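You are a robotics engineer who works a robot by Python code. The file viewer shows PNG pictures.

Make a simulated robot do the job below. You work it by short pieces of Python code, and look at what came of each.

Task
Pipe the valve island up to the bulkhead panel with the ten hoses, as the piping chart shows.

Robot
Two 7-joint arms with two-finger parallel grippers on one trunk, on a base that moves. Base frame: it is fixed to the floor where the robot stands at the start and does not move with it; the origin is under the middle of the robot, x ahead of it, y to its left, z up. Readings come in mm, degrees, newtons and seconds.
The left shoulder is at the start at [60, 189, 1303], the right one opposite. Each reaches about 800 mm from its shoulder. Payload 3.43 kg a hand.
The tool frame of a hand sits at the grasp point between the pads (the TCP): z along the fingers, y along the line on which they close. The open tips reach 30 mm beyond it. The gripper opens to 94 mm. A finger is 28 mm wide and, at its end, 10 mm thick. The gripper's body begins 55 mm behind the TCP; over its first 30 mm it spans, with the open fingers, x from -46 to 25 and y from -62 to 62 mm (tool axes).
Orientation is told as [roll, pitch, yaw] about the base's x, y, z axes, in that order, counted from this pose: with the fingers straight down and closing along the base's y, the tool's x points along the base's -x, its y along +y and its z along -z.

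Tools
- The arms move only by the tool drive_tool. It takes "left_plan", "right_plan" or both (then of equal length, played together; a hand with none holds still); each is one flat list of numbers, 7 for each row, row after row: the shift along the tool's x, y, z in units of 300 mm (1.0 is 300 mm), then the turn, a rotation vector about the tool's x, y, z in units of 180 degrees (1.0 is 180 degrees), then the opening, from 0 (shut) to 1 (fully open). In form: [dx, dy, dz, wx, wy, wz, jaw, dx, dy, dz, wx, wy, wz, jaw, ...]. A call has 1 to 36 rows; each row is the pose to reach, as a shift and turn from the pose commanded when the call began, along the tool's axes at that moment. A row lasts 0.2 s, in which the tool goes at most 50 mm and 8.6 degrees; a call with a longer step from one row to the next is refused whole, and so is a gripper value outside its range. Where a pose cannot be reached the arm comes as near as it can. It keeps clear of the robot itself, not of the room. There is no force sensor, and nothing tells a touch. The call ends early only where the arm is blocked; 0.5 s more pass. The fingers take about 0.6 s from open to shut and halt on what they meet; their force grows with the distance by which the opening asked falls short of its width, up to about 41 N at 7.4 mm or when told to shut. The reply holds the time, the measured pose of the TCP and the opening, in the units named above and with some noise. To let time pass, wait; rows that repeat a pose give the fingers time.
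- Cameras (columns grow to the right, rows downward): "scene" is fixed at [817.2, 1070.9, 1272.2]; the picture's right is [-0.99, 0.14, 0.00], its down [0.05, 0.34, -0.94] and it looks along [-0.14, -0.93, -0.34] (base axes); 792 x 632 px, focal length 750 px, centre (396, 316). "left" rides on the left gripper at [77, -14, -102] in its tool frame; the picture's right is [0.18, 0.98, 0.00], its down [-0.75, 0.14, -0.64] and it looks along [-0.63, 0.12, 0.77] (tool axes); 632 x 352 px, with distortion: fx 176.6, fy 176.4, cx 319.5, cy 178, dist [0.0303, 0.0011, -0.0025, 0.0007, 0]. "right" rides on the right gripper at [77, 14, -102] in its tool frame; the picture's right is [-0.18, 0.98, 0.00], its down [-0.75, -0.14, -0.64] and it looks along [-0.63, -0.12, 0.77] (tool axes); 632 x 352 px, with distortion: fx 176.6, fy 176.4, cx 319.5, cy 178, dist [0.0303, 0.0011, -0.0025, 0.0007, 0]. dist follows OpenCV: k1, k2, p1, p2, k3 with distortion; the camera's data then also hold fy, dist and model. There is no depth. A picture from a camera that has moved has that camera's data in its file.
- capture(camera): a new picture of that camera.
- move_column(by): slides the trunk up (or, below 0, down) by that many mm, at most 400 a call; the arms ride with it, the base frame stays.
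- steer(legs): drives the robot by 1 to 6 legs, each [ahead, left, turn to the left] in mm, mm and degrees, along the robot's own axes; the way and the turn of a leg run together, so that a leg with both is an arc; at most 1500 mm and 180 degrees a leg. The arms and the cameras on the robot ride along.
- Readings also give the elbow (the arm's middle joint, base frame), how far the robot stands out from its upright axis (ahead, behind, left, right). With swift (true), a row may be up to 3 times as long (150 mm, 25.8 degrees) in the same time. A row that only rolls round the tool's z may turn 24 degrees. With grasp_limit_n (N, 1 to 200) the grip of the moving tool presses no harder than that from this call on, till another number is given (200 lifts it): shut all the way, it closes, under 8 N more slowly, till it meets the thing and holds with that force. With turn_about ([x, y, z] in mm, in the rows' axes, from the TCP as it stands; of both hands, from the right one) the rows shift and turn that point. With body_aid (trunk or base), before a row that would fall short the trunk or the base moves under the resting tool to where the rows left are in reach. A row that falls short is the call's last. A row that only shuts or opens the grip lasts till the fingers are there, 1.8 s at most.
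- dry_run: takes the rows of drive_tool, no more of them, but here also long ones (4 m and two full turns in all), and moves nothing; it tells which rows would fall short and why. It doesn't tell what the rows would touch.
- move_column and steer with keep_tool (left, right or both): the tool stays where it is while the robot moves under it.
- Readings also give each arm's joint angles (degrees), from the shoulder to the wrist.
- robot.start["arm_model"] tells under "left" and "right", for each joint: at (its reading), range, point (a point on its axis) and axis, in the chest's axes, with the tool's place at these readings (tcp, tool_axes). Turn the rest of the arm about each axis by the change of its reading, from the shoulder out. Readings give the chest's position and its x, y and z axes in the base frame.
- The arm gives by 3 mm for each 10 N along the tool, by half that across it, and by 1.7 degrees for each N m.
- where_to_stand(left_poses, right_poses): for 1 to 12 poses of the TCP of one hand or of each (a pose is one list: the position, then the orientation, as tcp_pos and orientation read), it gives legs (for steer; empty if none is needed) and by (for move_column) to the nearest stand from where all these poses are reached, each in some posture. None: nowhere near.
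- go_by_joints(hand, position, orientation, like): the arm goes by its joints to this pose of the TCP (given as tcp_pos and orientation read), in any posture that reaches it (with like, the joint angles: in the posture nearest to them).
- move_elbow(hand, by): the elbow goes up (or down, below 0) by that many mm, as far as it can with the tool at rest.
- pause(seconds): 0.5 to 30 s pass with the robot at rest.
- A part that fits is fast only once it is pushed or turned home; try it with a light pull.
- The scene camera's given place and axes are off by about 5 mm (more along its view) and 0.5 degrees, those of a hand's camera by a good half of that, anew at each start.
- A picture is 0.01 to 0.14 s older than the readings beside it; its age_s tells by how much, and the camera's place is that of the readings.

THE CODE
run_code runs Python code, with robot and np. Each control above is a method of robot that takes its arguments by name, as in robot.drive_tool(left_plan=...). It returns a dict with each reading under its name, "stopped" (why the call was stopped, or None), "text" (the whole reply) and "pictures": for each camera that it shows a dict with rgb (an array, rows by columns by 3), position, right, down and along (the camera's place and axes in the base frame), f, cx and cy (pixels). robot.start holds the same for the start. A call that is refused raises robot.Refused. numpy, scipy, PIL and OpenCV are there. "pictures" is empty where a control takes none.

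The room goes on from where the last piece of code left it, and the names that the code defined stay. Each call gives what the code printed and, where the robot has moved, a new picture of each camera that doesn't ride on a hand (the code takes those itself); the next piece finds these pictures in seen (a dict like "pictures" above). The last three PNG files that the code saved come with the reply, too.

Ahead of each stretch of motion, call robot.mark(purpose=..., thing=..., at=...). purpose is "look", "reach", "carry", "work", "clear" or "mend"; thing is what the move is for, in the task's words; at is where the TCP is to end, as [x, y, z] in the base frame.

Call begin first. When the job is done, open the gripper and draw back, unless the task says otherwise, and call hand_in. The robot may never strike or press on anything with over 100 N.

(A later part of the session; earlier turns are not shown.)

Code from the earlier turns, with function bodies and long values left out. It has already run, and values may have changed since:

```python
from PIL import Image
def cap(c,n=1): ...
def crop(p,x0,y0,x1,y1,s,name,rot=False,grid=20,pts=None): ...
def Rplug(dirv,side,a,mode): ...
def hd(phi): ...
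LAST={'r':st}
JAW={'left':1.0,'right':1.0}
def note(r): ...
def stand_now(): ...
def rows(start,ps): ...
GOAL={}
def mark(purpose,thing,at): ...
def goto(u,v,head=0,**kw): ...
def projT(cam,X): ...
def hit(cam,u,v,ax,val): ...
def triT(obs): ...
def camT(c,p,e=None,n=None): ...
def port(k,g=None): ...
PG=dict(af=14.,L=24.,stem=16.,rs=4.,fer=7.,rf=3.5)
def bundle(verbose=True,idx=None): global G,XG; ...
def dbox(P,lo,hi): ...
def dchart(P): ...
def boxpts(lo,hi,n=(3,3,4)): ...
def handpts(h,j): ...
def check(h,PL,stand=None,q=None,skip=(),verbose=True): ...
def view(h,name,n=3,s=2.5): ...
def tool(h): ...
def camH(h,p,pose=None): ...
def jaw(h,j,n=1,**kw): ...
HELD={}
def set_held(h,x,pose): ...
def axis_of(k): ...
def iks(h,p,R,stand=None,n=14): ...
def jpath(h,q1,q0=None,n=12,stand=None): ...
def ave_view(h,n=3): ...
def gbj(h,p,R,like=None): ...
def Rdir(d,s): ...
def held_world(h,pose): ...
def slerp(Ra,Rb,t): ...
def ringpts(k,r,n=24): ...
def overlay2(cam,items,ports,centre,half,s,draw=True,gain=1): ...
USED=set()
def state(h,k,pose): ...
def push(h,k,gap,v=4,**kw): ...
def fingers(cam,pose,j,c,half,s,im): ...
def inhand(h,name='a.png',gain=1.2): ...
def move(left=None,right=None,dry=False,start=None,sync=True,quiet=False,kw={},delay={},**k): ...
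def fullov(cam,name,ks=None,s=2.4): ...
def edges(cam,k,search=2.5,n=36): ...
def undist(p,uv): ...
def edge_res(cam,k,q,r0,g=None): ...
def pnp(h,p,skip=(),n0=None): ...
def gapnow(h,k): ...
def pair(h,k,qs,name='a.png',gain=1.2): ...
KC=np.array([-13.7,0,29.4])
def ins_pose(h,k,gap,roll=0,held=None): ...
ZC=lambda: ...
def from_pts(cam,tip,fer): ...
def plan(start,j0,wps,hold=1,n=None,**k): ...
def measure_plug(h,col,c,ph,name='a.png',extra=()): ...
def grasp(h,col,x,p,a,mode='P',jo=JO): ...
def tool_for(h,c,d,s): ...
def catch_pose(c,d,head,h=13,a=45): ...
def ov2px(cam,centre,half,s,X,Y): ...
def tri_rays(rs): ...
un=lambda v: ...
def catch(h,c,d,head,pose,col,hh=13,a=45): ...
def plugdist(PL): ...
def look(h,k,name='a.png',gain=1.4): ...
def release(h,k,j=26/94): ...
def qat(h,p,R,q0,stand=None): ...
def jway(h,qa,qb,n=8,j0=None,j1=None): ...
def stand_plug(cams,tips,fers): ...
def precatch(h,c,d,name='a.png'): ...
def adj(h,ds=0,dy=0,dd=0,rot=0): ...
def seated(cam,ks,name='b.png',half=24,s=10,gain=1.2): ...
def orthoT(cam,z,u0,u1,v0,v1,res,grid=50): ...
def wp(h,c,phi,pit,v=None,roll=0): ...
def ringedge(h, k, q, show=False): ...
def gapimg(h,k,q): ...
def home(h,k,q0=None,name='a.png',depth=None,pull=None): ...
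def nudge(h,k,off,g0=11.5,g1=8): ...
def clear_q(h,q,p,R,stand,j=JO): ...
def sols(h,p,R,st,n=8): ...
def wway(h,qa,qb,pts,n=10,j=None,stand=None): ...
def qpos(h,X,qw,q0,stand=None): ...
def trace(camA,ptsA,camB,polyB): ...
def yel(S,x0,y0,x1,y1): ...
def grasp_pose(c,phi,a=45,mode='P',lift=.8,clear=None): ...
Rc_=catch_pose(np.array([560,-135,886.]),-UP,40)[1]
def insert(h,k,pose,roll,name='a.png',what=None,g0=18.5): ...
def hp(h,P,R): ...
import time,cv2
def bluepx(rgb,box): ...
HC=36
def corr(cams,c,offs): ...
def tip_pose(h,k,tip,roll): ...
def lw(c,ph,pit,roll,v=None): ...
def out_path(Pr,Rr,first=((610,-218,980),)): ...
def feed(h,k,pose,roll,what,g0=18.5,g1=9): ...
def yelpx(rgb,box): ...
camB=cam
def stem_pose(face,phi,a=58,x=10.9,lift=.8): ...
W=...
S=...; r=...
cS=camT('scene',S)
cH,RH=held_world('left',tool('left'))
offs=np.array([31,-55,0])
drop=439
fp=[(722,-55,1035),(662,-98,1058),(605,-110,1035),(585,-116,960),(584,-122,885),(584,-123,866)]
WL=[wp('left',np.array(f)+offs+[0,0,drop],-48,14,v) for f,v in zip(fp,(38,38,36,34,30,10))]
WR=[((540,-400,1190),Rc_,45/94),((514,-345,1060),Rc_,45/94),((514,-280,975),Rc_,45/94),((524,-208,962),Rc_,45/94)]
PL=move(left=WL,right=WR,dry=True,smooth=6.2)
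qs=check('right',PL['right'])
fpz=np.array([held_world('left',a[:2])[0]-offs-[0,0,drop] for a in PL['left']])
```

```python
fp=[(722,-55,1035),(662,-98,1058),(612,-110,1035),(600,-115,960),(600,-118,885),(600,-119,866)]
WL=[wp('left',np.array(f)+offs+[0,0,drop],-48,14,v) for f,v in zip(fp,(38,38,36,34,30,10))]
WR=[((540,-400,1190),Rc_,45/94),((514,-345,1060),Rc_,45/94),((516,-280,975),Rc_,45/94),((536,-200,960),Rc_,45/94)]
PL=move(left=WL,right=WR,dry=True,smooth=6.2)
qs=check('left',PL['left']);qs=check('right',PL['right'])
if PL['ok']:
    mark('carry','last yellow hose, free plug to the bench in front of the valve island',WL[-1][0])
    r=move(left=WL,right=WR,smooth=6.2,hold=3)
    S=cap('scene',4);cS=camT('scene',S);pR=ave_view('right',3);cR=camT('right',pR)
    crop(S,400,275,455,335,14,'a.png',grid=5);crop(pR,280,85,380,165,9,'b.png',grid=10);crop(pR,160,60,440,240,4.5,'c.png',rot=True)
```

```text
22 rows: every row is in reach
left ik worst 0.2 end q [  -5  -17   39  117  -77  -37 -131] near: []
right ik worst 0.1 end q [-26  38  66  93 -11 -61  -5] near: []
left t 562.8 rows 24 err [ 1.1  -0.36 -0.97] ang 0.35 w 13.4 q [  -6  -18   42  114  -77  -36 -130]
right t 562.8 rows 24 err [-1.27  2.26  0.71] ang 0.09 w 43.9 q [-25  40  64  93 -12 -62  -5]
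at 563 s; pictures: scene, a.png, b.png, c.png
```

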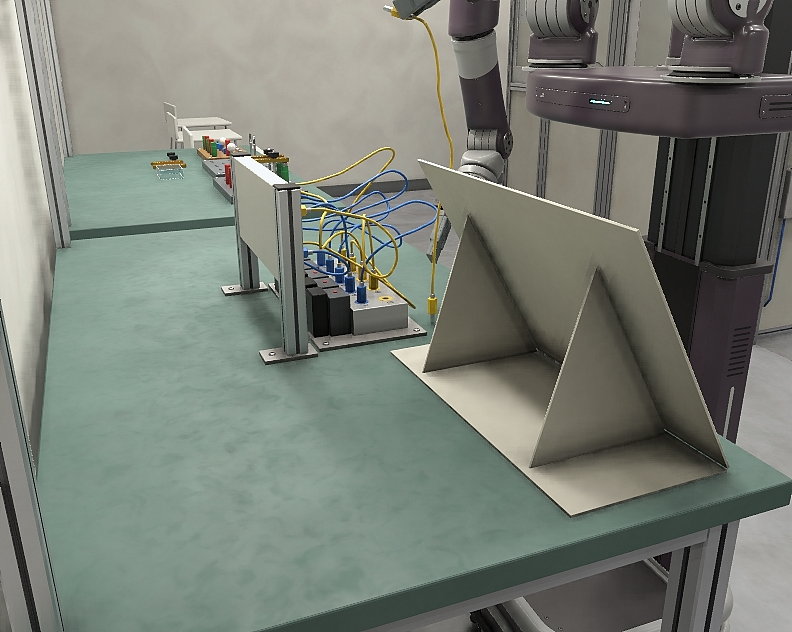

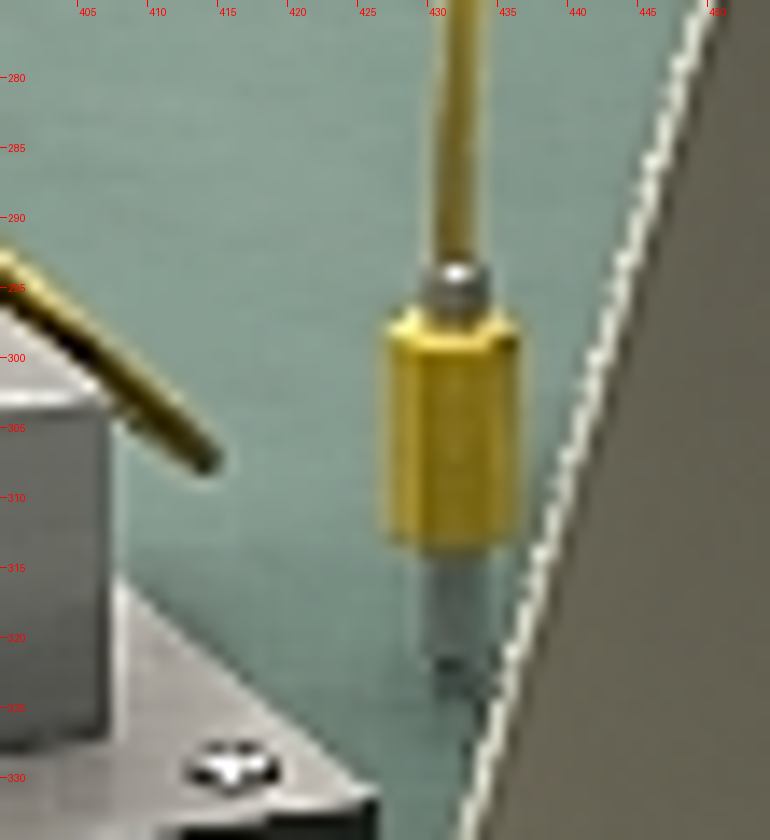

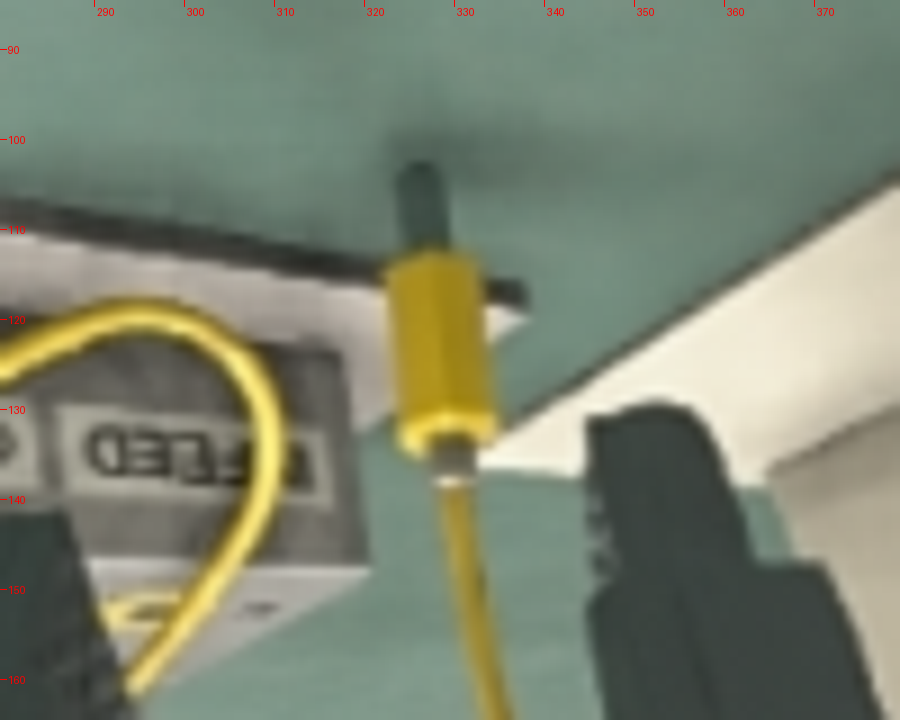

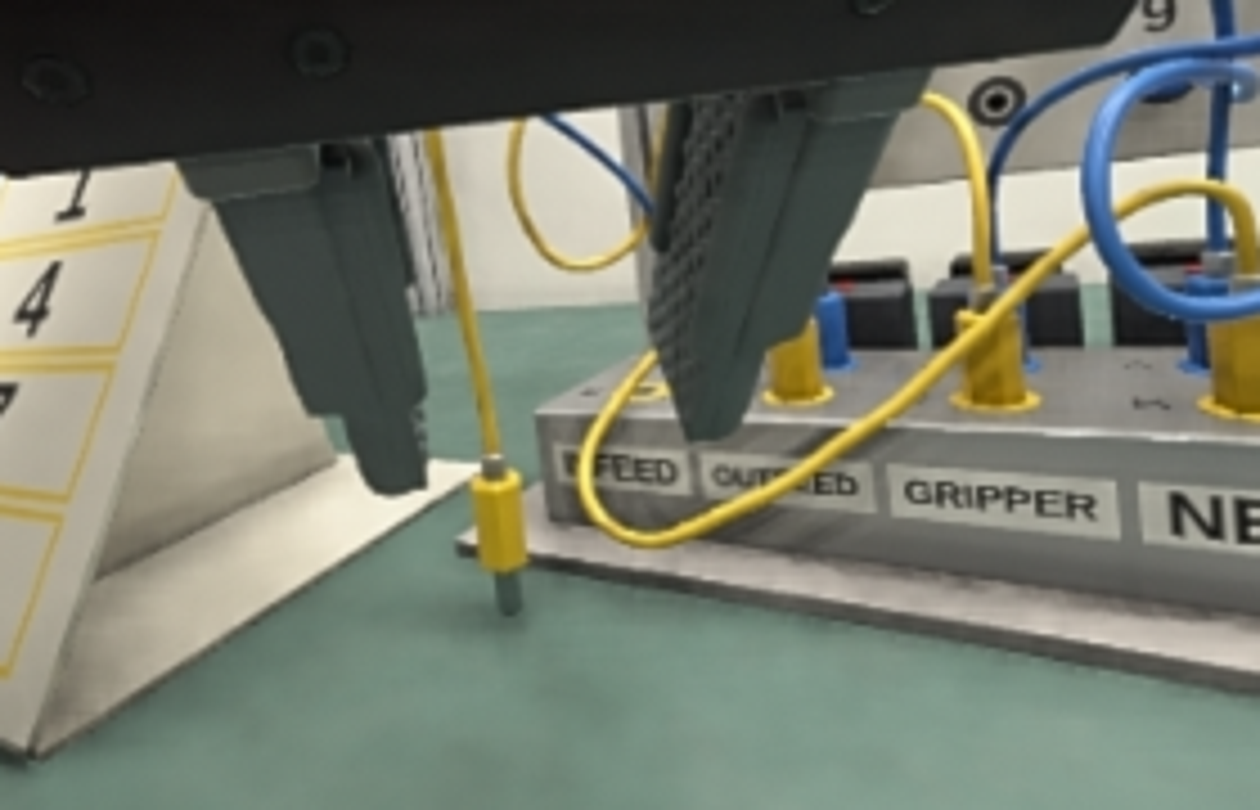

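```python
cb,db=stand_plug([cS,cR],[(431.8,322.3),(326.2,103.8)],[(432,293.9),(330,137.8)]);print(cb,db)
# drooping leg: points along it in the right camera against its line in the scene picture
leg_s=np.array([(330,250),(360,266),(372,274.5),(385,283),(400,294),(414,307)],float)
from scipy.interpolate import interp1d
ts=np.linspace(0,5,400);ls=interp1d(np.arange(6),leg_s,axis=0)(ts)
for q in ((294.5,161),(300,154),(305,147),(309,139),(309,130),(305,123),(295,119.5)):
    best=min((triT([(cS,*a),(cR,*q)]) for a in ls),key=lambda t:t[1][0]);print(q,best)
```

```text
tip [ 600.62 -128.57  862.25] [0.1, 0.1] fer [ 599.87 -130.76  907.38] [0.1, 0.1] len 45.2 d [ 0.02  0.05 -1.  ]
[ 600.16 -129.92  890.11] [ 0.02  0.05 -1.  ]
(294.5, 161) (array([ 662.28, -152.87,  922.04]), [0.1, 0.1])
(300, 154) (array([ 652.62, -147.5 ,  914.  ]), [0.0, 0.0])
(305, 147) (array([ 643.99, -142.82,  906.18]), [0.1, 0.1])
(309, 139) (array([ 635.53, -139.7 ,  897.21]), [0.1, 0.1])
(309, 130) (array([ 626.57, -143.32,  888.05]), [0.1, 0.1])
(305, 123) (array([ 620.34, -151.86,  881.98]), [0.1, 0.1])
(295, 119.5) (array([ 617.97, -166.82,  880.24]), [0.0, 0.0])
at 563 s; pictures: none, as the robot has not moved
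```

```python
def catch_pose(c,d,head,h=13,a=45):
    s=-hd(head);s=s-d*(s@d);s/=np.linalg.norm(s);R=Rplug(d,s,a,'P');back=27.4*np.sin(np.radians(a))+2.2+(h-13)-PG['L']/2
    k=c-back*d-h*s;return k-R@KC,R
HH=15.5
pc,Rk=catch_pose(cb,db,HC,HH)
WR=[(pc-42*hd(HC)+[0,0,10],Rk,40/94)]
PL=move(right=WR+[(pc,Rk,.3)],dry=True);check('right',PL['right'])
mark('reach','last yellow hose, free plug',pc)
r=move(right=WR,hold=2)
p,cam,pose,cS=precatch('right',cb,db)
```

```text
6 rows: every row is in reach
right ik worst 0.1 end q [-34  55  57  75  -4 -54   2] near: [(('fing', 'block'), 19, 4), (('fing', 'plate'), 21, 4), (('fing', 'table'), 22, 4)]
right t 564.1 rows 6 err [-0.2   0.02 -1.7 ] ang 0.28 w 40.4 q [-32  51  62  82  -4 -61   1]
(0.0, array([0., 0., 0., 0., 0., 0., 0., 0.]))
at 564 s; pictures: scene, a.png
```

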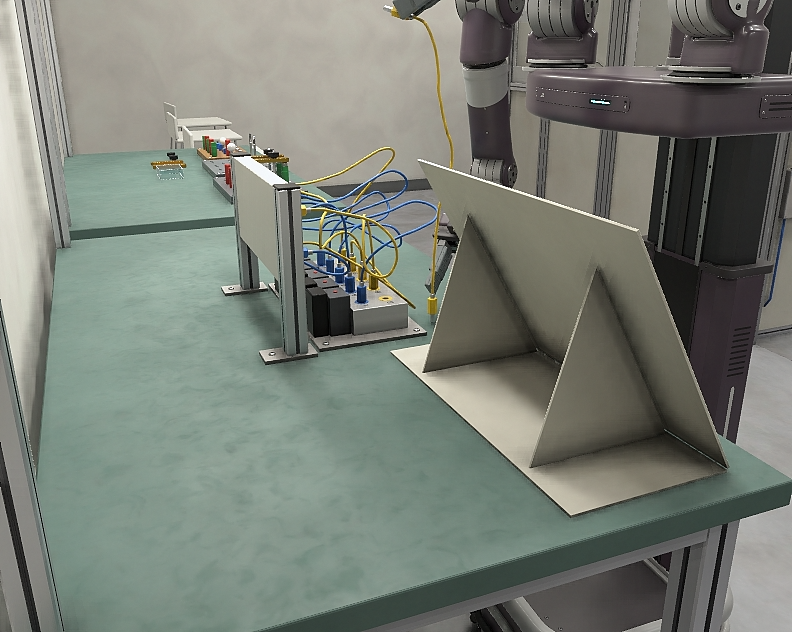

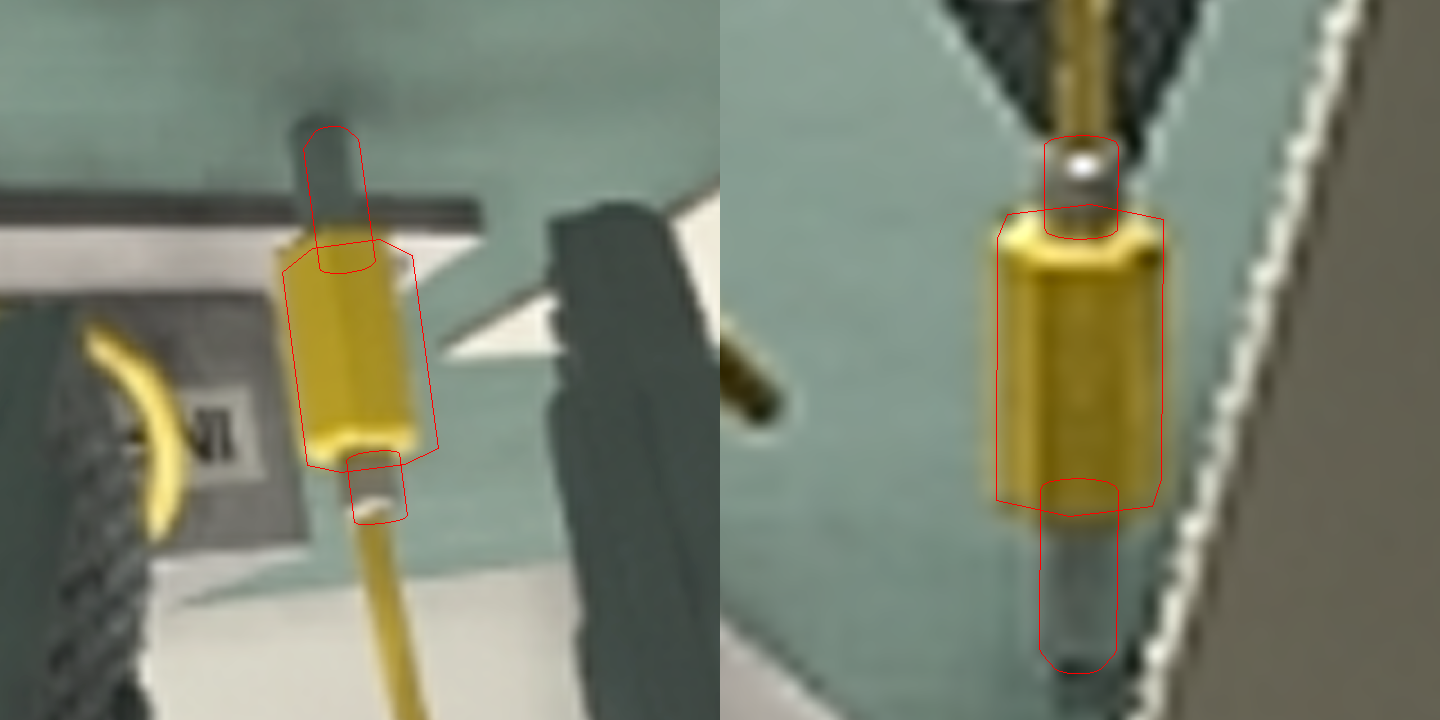

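```python
c2,e=corr([cam,cS],cb,[(-11/9,-11/9),(-2/18,8/18)]);print(c2,e,c2-cb)
catch('right',c2,db,HC,pose,'yellow',hh=HH);print(HELD['right'])
```

```text
[ 599.7  -131.4   888.87] [0.0, 0.0] [-0.46 -1.48 -1.24]
right t 565.7 rows 5 err [ 0.9  -1.65  0.99] ang 0.39 w 27.8 q [-33  55  57  75  -4 -55   2]
right width 11.6 None
[ 6.35  0.61 27.63] [ 0.71 -0.    0.71]
{'c': array([ 6.35,  0.  , 27.63]), 'd': array([0.71, 0.  , 0.71]), 'col': 'yellow'}
at 566 s; pictures: scene, a.png
```

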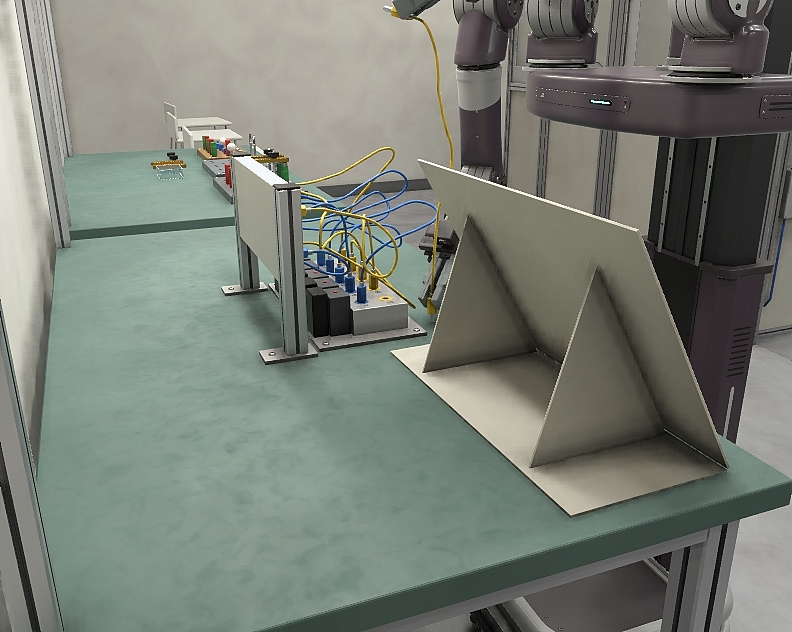

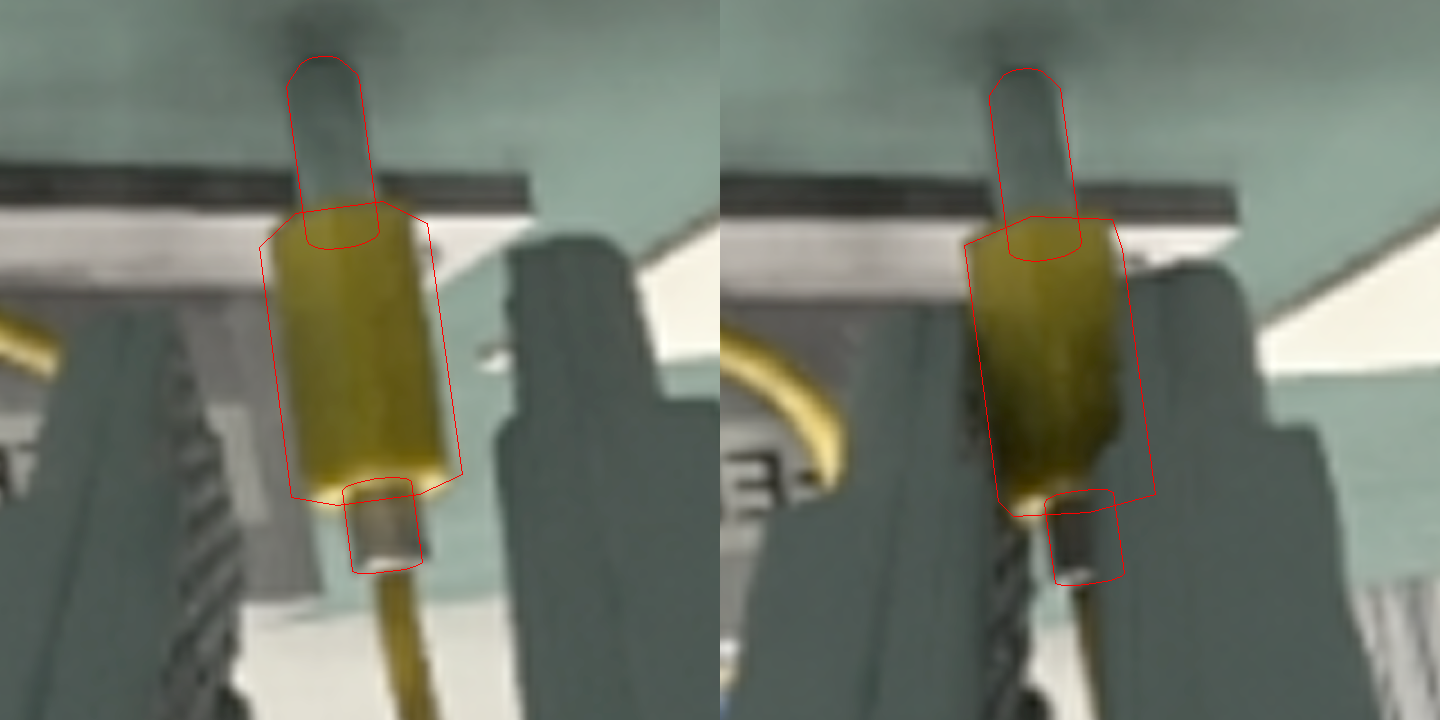

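```python
pb=port('B1');RL=0;print(pb)
WR=[(GOAL['right'][0]+[0,0,25],GOAL['right'][1],0.,30),(*tip_pose('right','B1',(608,-128,918),-20),0.),(*tip_pose('right','B1',(640,-128,920),-3),0.,30),(*tip_pose('right','B1',(665,-131,916),RL),0.,20),(*tip_pose('right','B1',(pb[0],pb[1]+7,913.5),RL),0.,10)]
cH=held_world('left',GOAL['left'])[0];print(cH)
WL=[wp('left',cH+[3,0,14],-48,14,20),wp('left',(650,-176,1345),-48,14),wp('left',(680,-176,1345),-46,14,30),wp('left',(700,-178,1325),-44,14,20),wp('left',(708,-180,1308),-42,14,12)]
PL=move(left=WL,right=WR,dry=True,smooth=2.5)
qs=check('left',PL['left']);qs=check('right',PL['right']);print(plugdist(PL))
print(np.round([held_world('right',a[:2])[0]-[0,0,27.2] for a in PL['right']]))
if PL['ok'] and max(plugdist(PL))<424:
    mark('carry','last yellow hose plug to INFEED port B',ins_pose('right','B1',26,RL)[0])
    r=move(left=WL,right=WR,smooth=2.5,hold=2)
    p,cam,pose=look('right','B1');S=cap('scene',3);crop(S,290,150,450,320,6,'b.png',grid=10)
```

```text
[ 670.2  -145.17  905.55]
[ 631. -174. 1305.]
11 rows: every row is in reach
left ik worst 0.3 end q [  -8   -5   38  103  -73  -30 -128] near: []
right ik worst 0.1 end q [-43  53  43  75  49 -39  -9] near: []
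[415, 411, 407, 406, 401, 392, 382, 376, 373, 372, 372]
[[ 600. -133.  868.]
 [ 601. -132.  881.]
 [ 604. -130.  899.]
 [ 610. -129.  912.]
 [ 620. -128.  918.]
 [ 635. -128.  919.]
 [ 650. -130.  918.]
 [ 663. -134.  916.]
 [ 669. -137.  914.]
 [ 670. -138.  914.]
 [ 670. -138.  914.]]
left t 569.6 rows 12 err [-0.95 -0.03  1.56] ang 0.49 w 13.4 q [  -8   -7   40  101  -75  -29 -127]
right t 569.6 rows 12 err [ 0.28  1.49 -0.44] ang 0.22 w 11.6 q [-42  53  43  76  48 -39  -9]
pnp ({'B1': 27, 'P8': 15}, 0.09, array([-0.62, -0.04, -0.45,  0.03,  0.02, -0.1 ,  0.17, -0.16]))
{'gap': 22.76, 'tipoff': array([-0.25,  8.2 ,  0.  ]), 'tilt': 0.15}
at 570 s; pictures: scene, a.png, b.png
```

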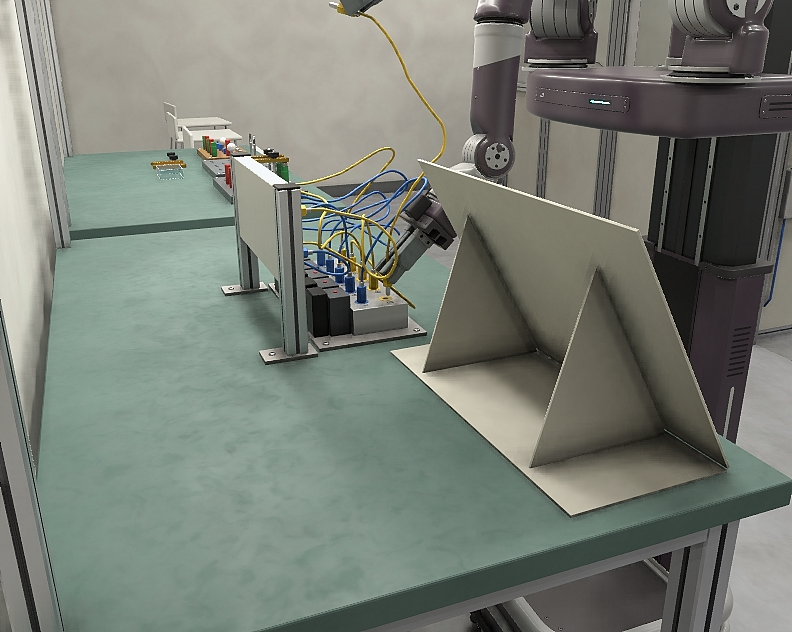

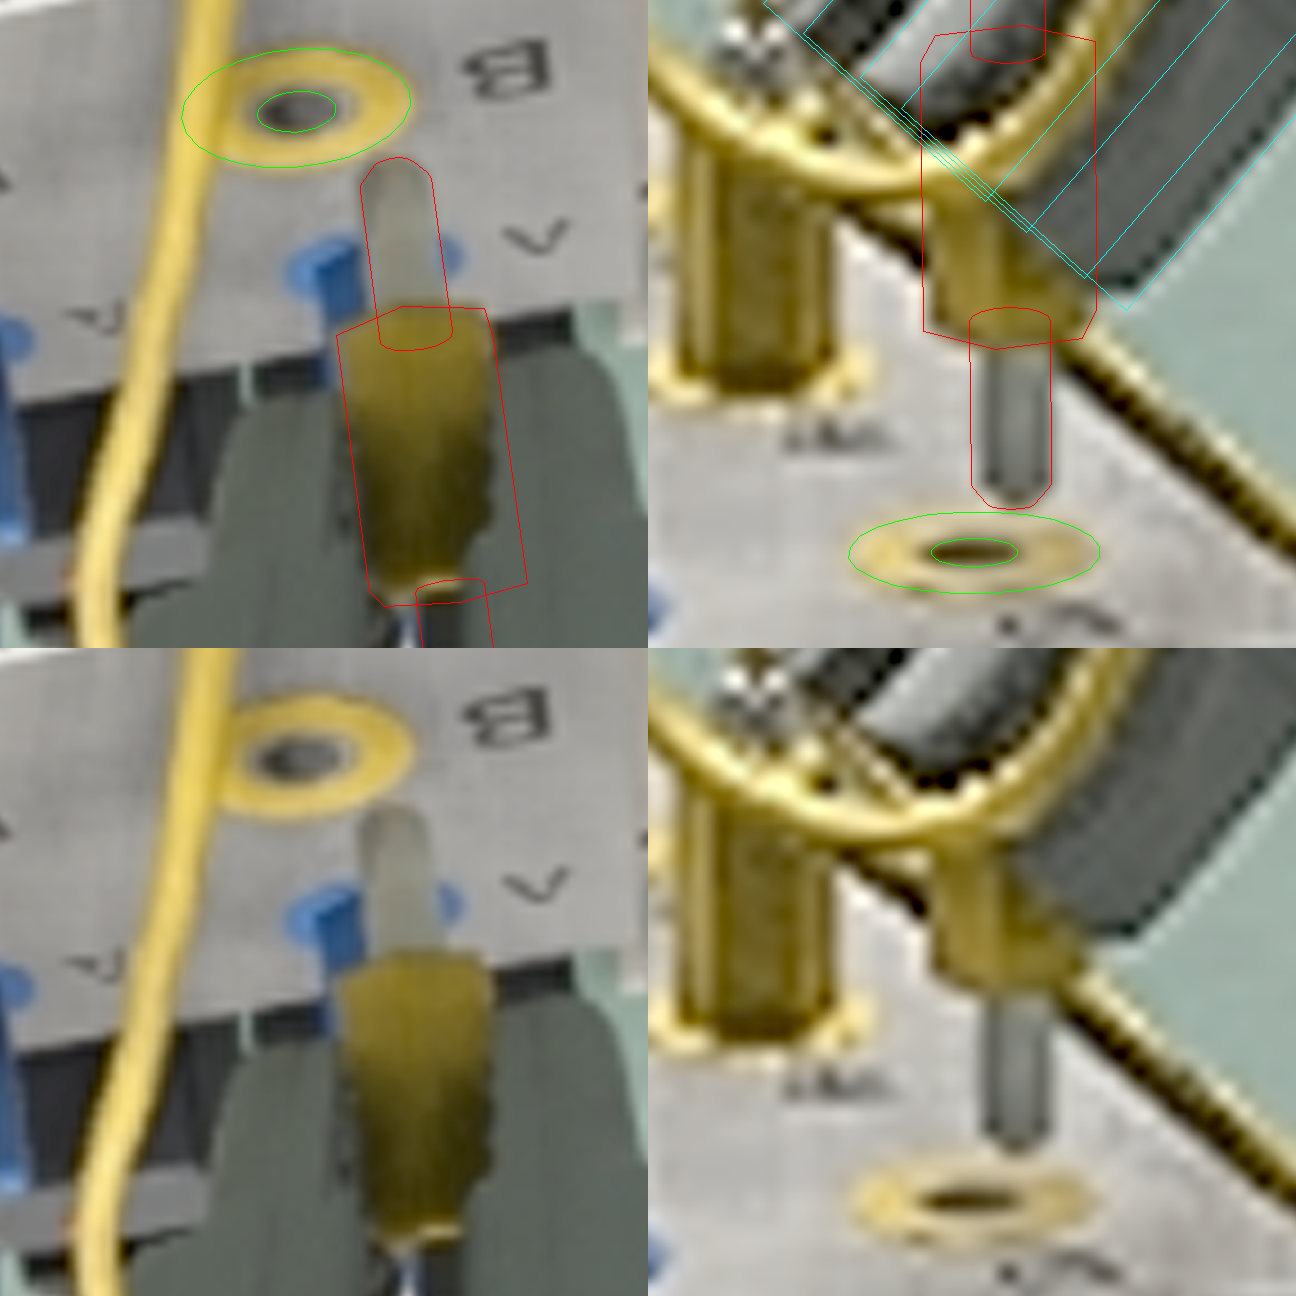

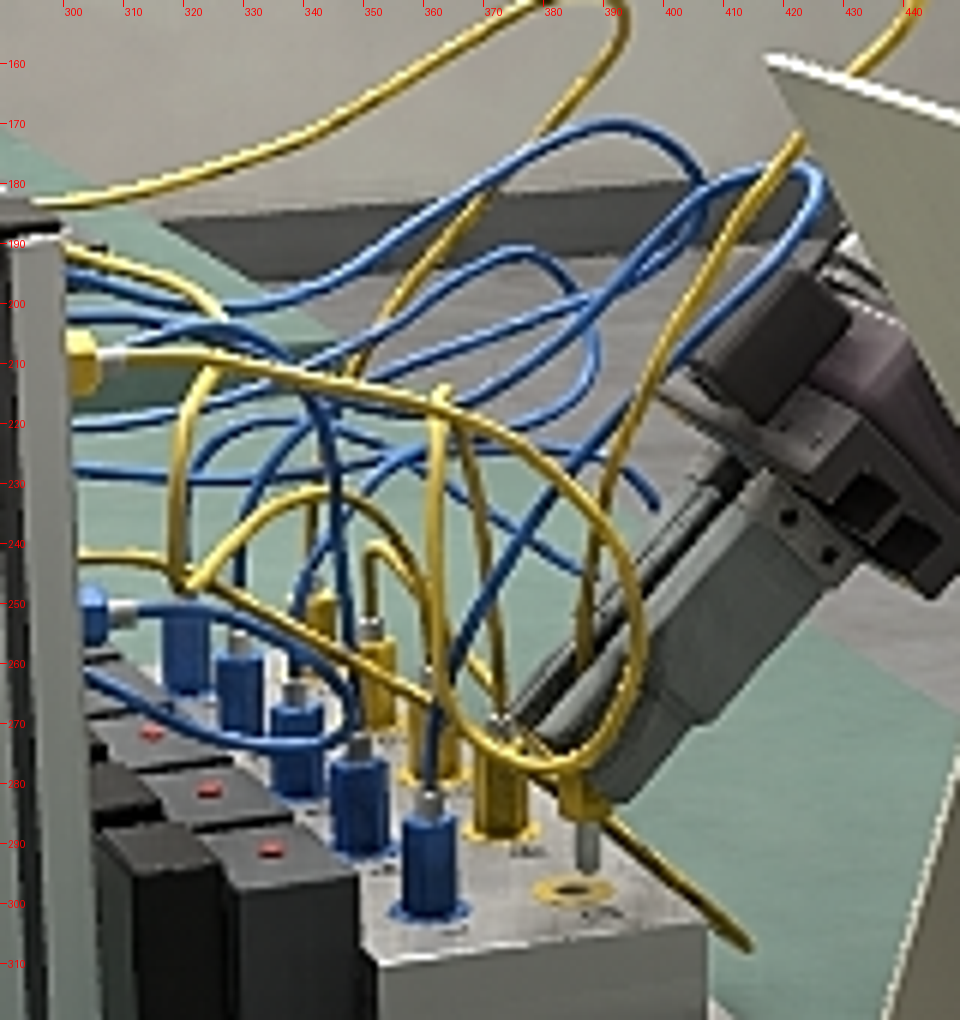

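```python
adj('right',.45,-.15,0)
Pa,Ra=ins_pose('right','B1',21,RL)
q,q0=feed('right','B1',pose,RL,'last yellow hose plug into INFEED port B',g1=8)
pair('right','B1',(q,q0),'a.png');S=cap('scene',3);crop(S,340,230,430,320,10,'b.png',grid=10)
```

```text
cmd gap 18.5 {'gap': 19.35, 'tipoff': array([ 1.4 , -0.92,  0.  ]), 'tilt': 0.19} rings 1 0.04 reading 19.59
   cmd gap 8.0 {'gap': 10.03, 'tipoff': array([1.29, 0.45, 0.  ]), 'tilt': 0.61} rings 1 0.09 reading 10.2
at 572 s; pictures: scene, a.png, b.png
```

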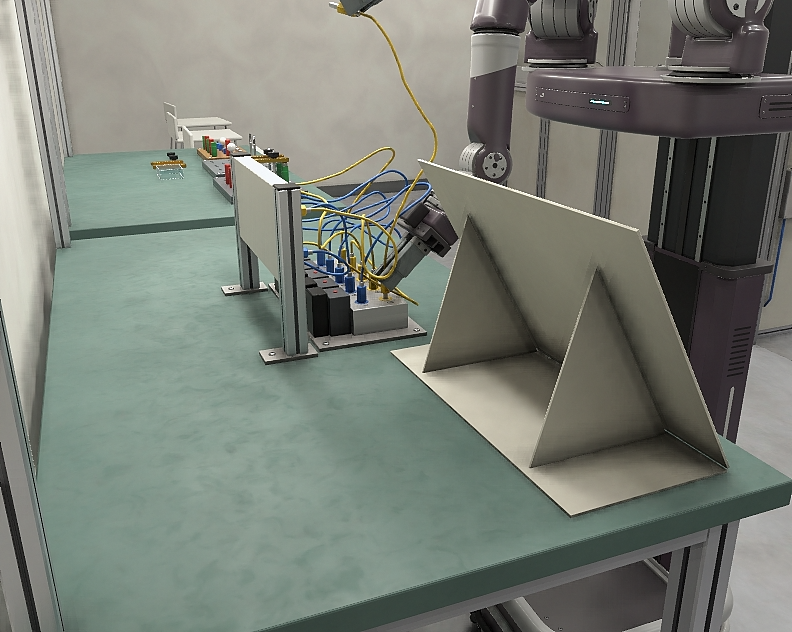

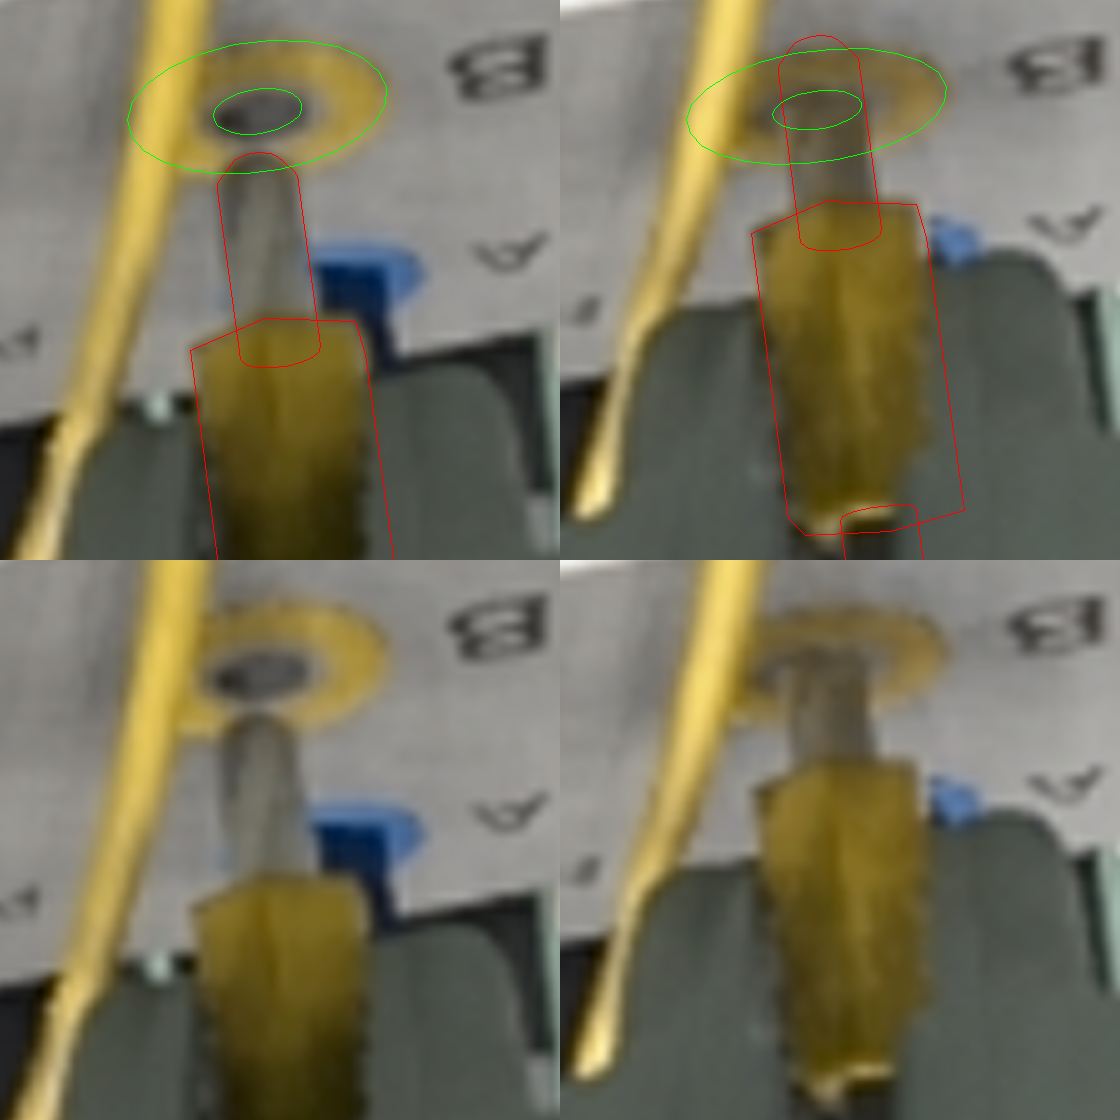

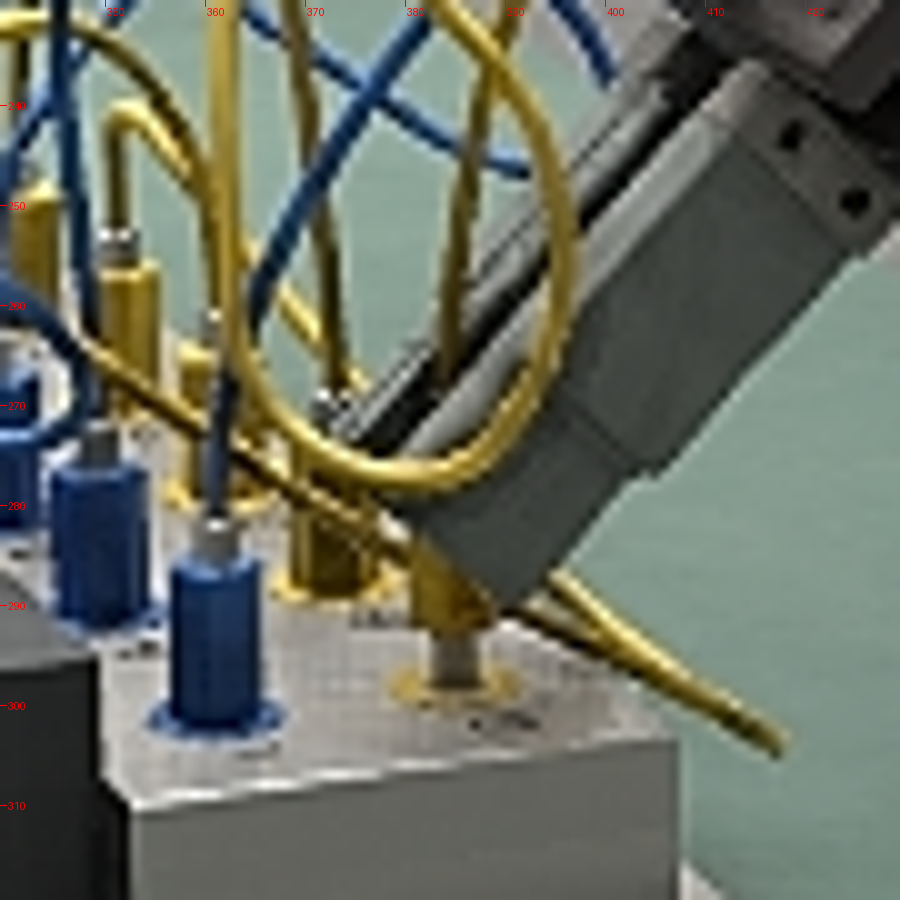

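```python
ok=home('right','B1',q0);print(ok)
S=cap('scene',4);cS=camT('scene',S);crop(S,340,250,430,320,10,'b.png',grid=10)
seated(cS,['B1','B2','A1','A2'],'c.png',half=14,s=12)
```

```text
cmd gap -7.25 {'gap': 1.22, 'tipoff': array([0.19, 0.62, 0.  ]), 'tilt': 1.31} rings 0 0.0 reading 1.22
   cmd gap 2.97 {'gap': 0.74, 'tipoff': array([ 0.8 , -0.62,  0.  ]), 'tilt': 0.27} rings 0 0.0 reading 0.74
pulled: moved -0.48 t 574.6 ring edge [0.22, 1.0]
True
at 575 s; pictures: scene, a.png, b.png, c.png
```

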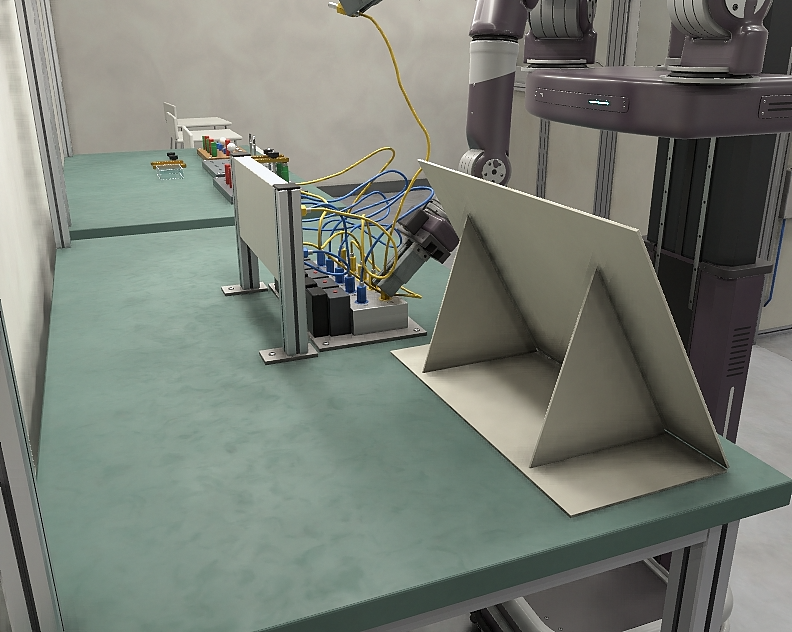

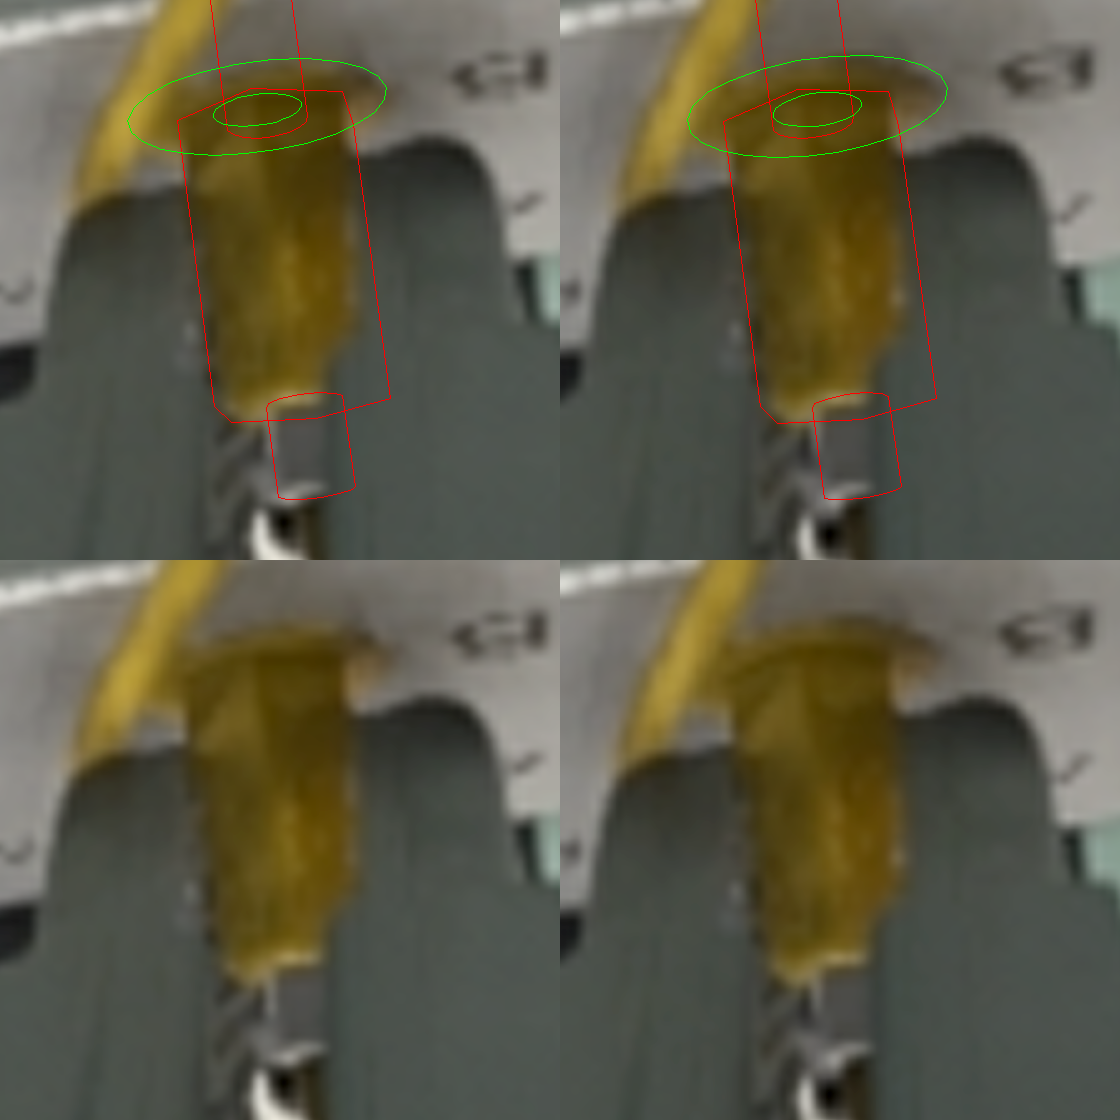

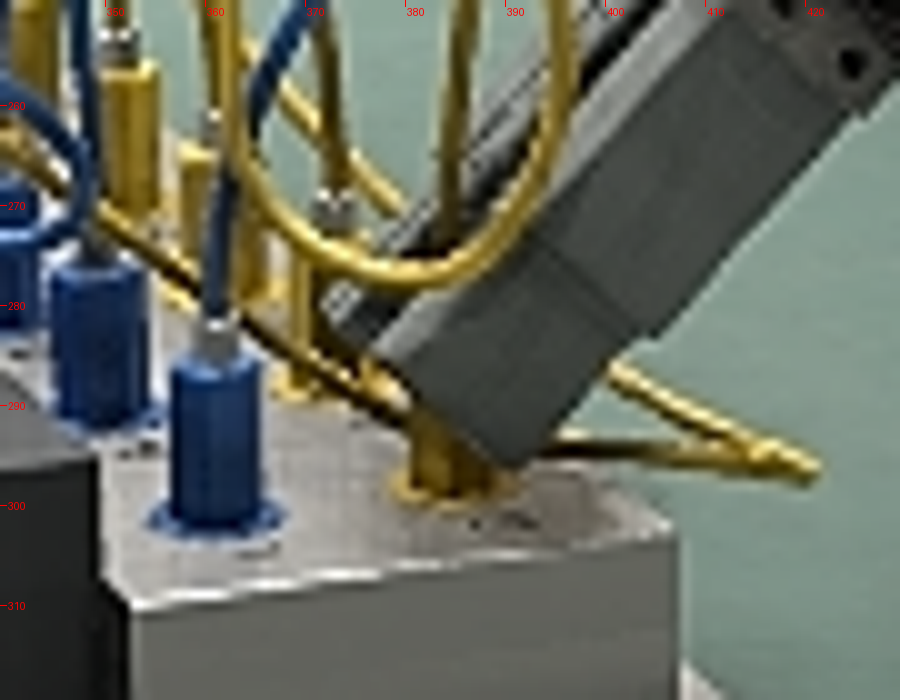

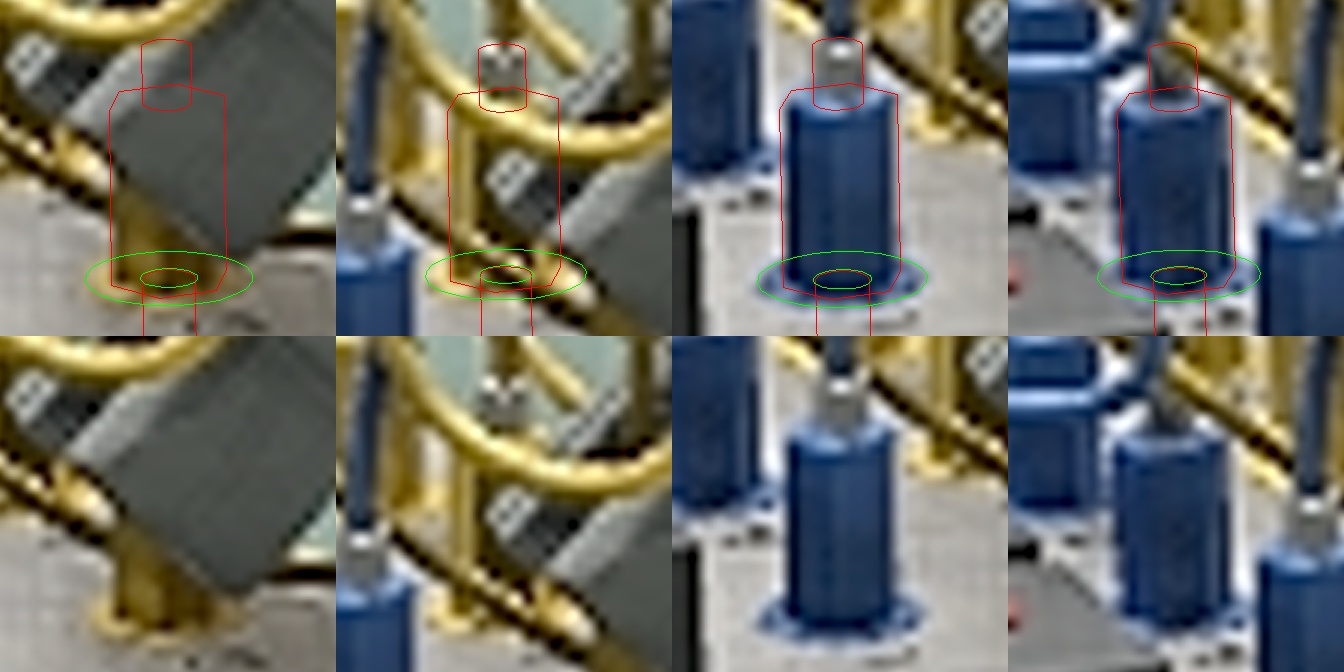

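```python
q1,q2=LAST['q']
def shift(a,b,box,s=8):
    x0,y0,x1,y1=box;A=cv2.resize(a[y0:y1,x0:x1].astype(np.float32).mean(2),None,fx=s,fy=s,interpolation=cv2.INTER_CUBIC);B=cv2.resize(b[y0-3:y1+3,x0-3:x1+3].astype(np.float32).mean(2),None,fx=s,fy=s,interpolation=cv2.INTER_CUBIC)
    m=cv2.matchTemplate(B,A,cv2.TM_CCOEFF_NORMED);j,i=np.unravel_index(m.argmax(),m.shape);return (i/s-3,j/s-3,round(float(m.max()),3))
c=projT(q1[1],port('B1')[None])[0];print(c,q1[1][2]['f']/np.linalg.norm(q1[1][0]-port('B1')))
cx,cy=int(c[0]),int(c[1])
print('letter',shift(q1[0]['rgb'],q2[0]['rgb'],(cx+18,cy-8,cx+34,cy+2)))
print('plug',shift(q1[0]['rgb'],q2[0]['rgb'],(cx-4,cy+24,cx+8,cy+42)))
print('finger',shift(q1[0]['rgb'],q2[0]['rgb'],(cx+12,cy+1,cx+26,cy+10)))
print('A1 far',shift(q1[0]['rgb'],q2[0]['rgb'],(cx+24,cy+6,cx+36,cy+14)))
Image.fromarray(np.hstack([np.array(Image.fromarray(q[0]['rgb'][cy-22:cy+22,cx-26:cx+36]).resize((744,528),Image.BICUBIC)) for q in (q1,q2)])).save('a.png')
```

```text
[313.7  130.19] 1.190663729967313
letter (np.float64(0.0), np.float64(-0.25), 0.966)
plug (np.float64(0.0), np.float64(0.25), 0.93)
finger (np.float64(0.0), np.float64(0.0), 0.999)
A1 far (np.float64(0.125), np.float64(0.5), 0.984)
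at 575 s; pictures: a.png
```

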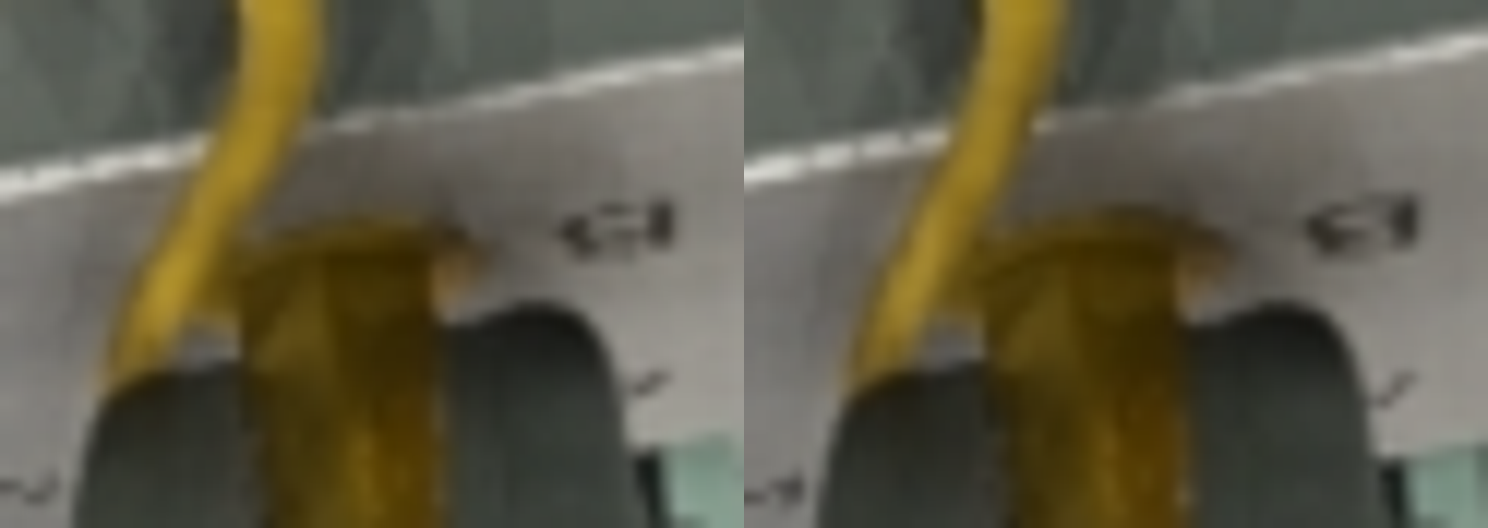

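```python
mark('work','last yellow hose plug into INFEED port B',ins_pose('right','B1',0,RL)[0])
r=push('right','B1',-7.0,quiet=True,hold=2);q3=gapnow('right','B1');print(gapimg('right','B1',q3))
print('letter',shift(q1[0]['rgb'],q3[0]['rgb'],(cx+18,cy-8,cx+34,cy+2)),'plug',shift(q1[0]['rgb'],q3[0]['rgb'],(cx-4,cy+24,cx+8,cy+42)))
P,R=GOAL['right'];ax=axis_of('B1');P2=P-ax*5.8
o=rows((P,R),[(P2,R,0.),(P2,R,26/94),(P2,R,26/94)]);mark('clear','last yellow hose plug in INFEED port B',P2-R[:,2]*38)
r=robot.drive_tool(right_plan=o);JAW['right']=26/94;GOAL['right']=(P2,R);note(r);USED.add('B1');print(r['right_width'],r['stopped'])
p=ave_view('right',3);cam=camT('right',p);seated(cam,['B1','B2','B3','A2','A3'],'a.png',half=26,s=5)
p,cam,pose,cS=inhand('left','b.png')
```

```text
cmd gap -7.0 {'gap': 0.37, 'tipoff': array([ 1.56, -0.13,  0.  ]), 'tilt': 1.11} rings 0 0.0 reading 0.37
0.28
letter (np.float64(0.0), np.float64(0.0), 0.997) plug (np.float64(0.0), np.float64(0.0), 0.983)
26.5 None
({}, 0.0, array([0., 0., 0., 0., 0., 0., 0., 0.]))
at 577 s; pictures: scene, a.png, b.png
```

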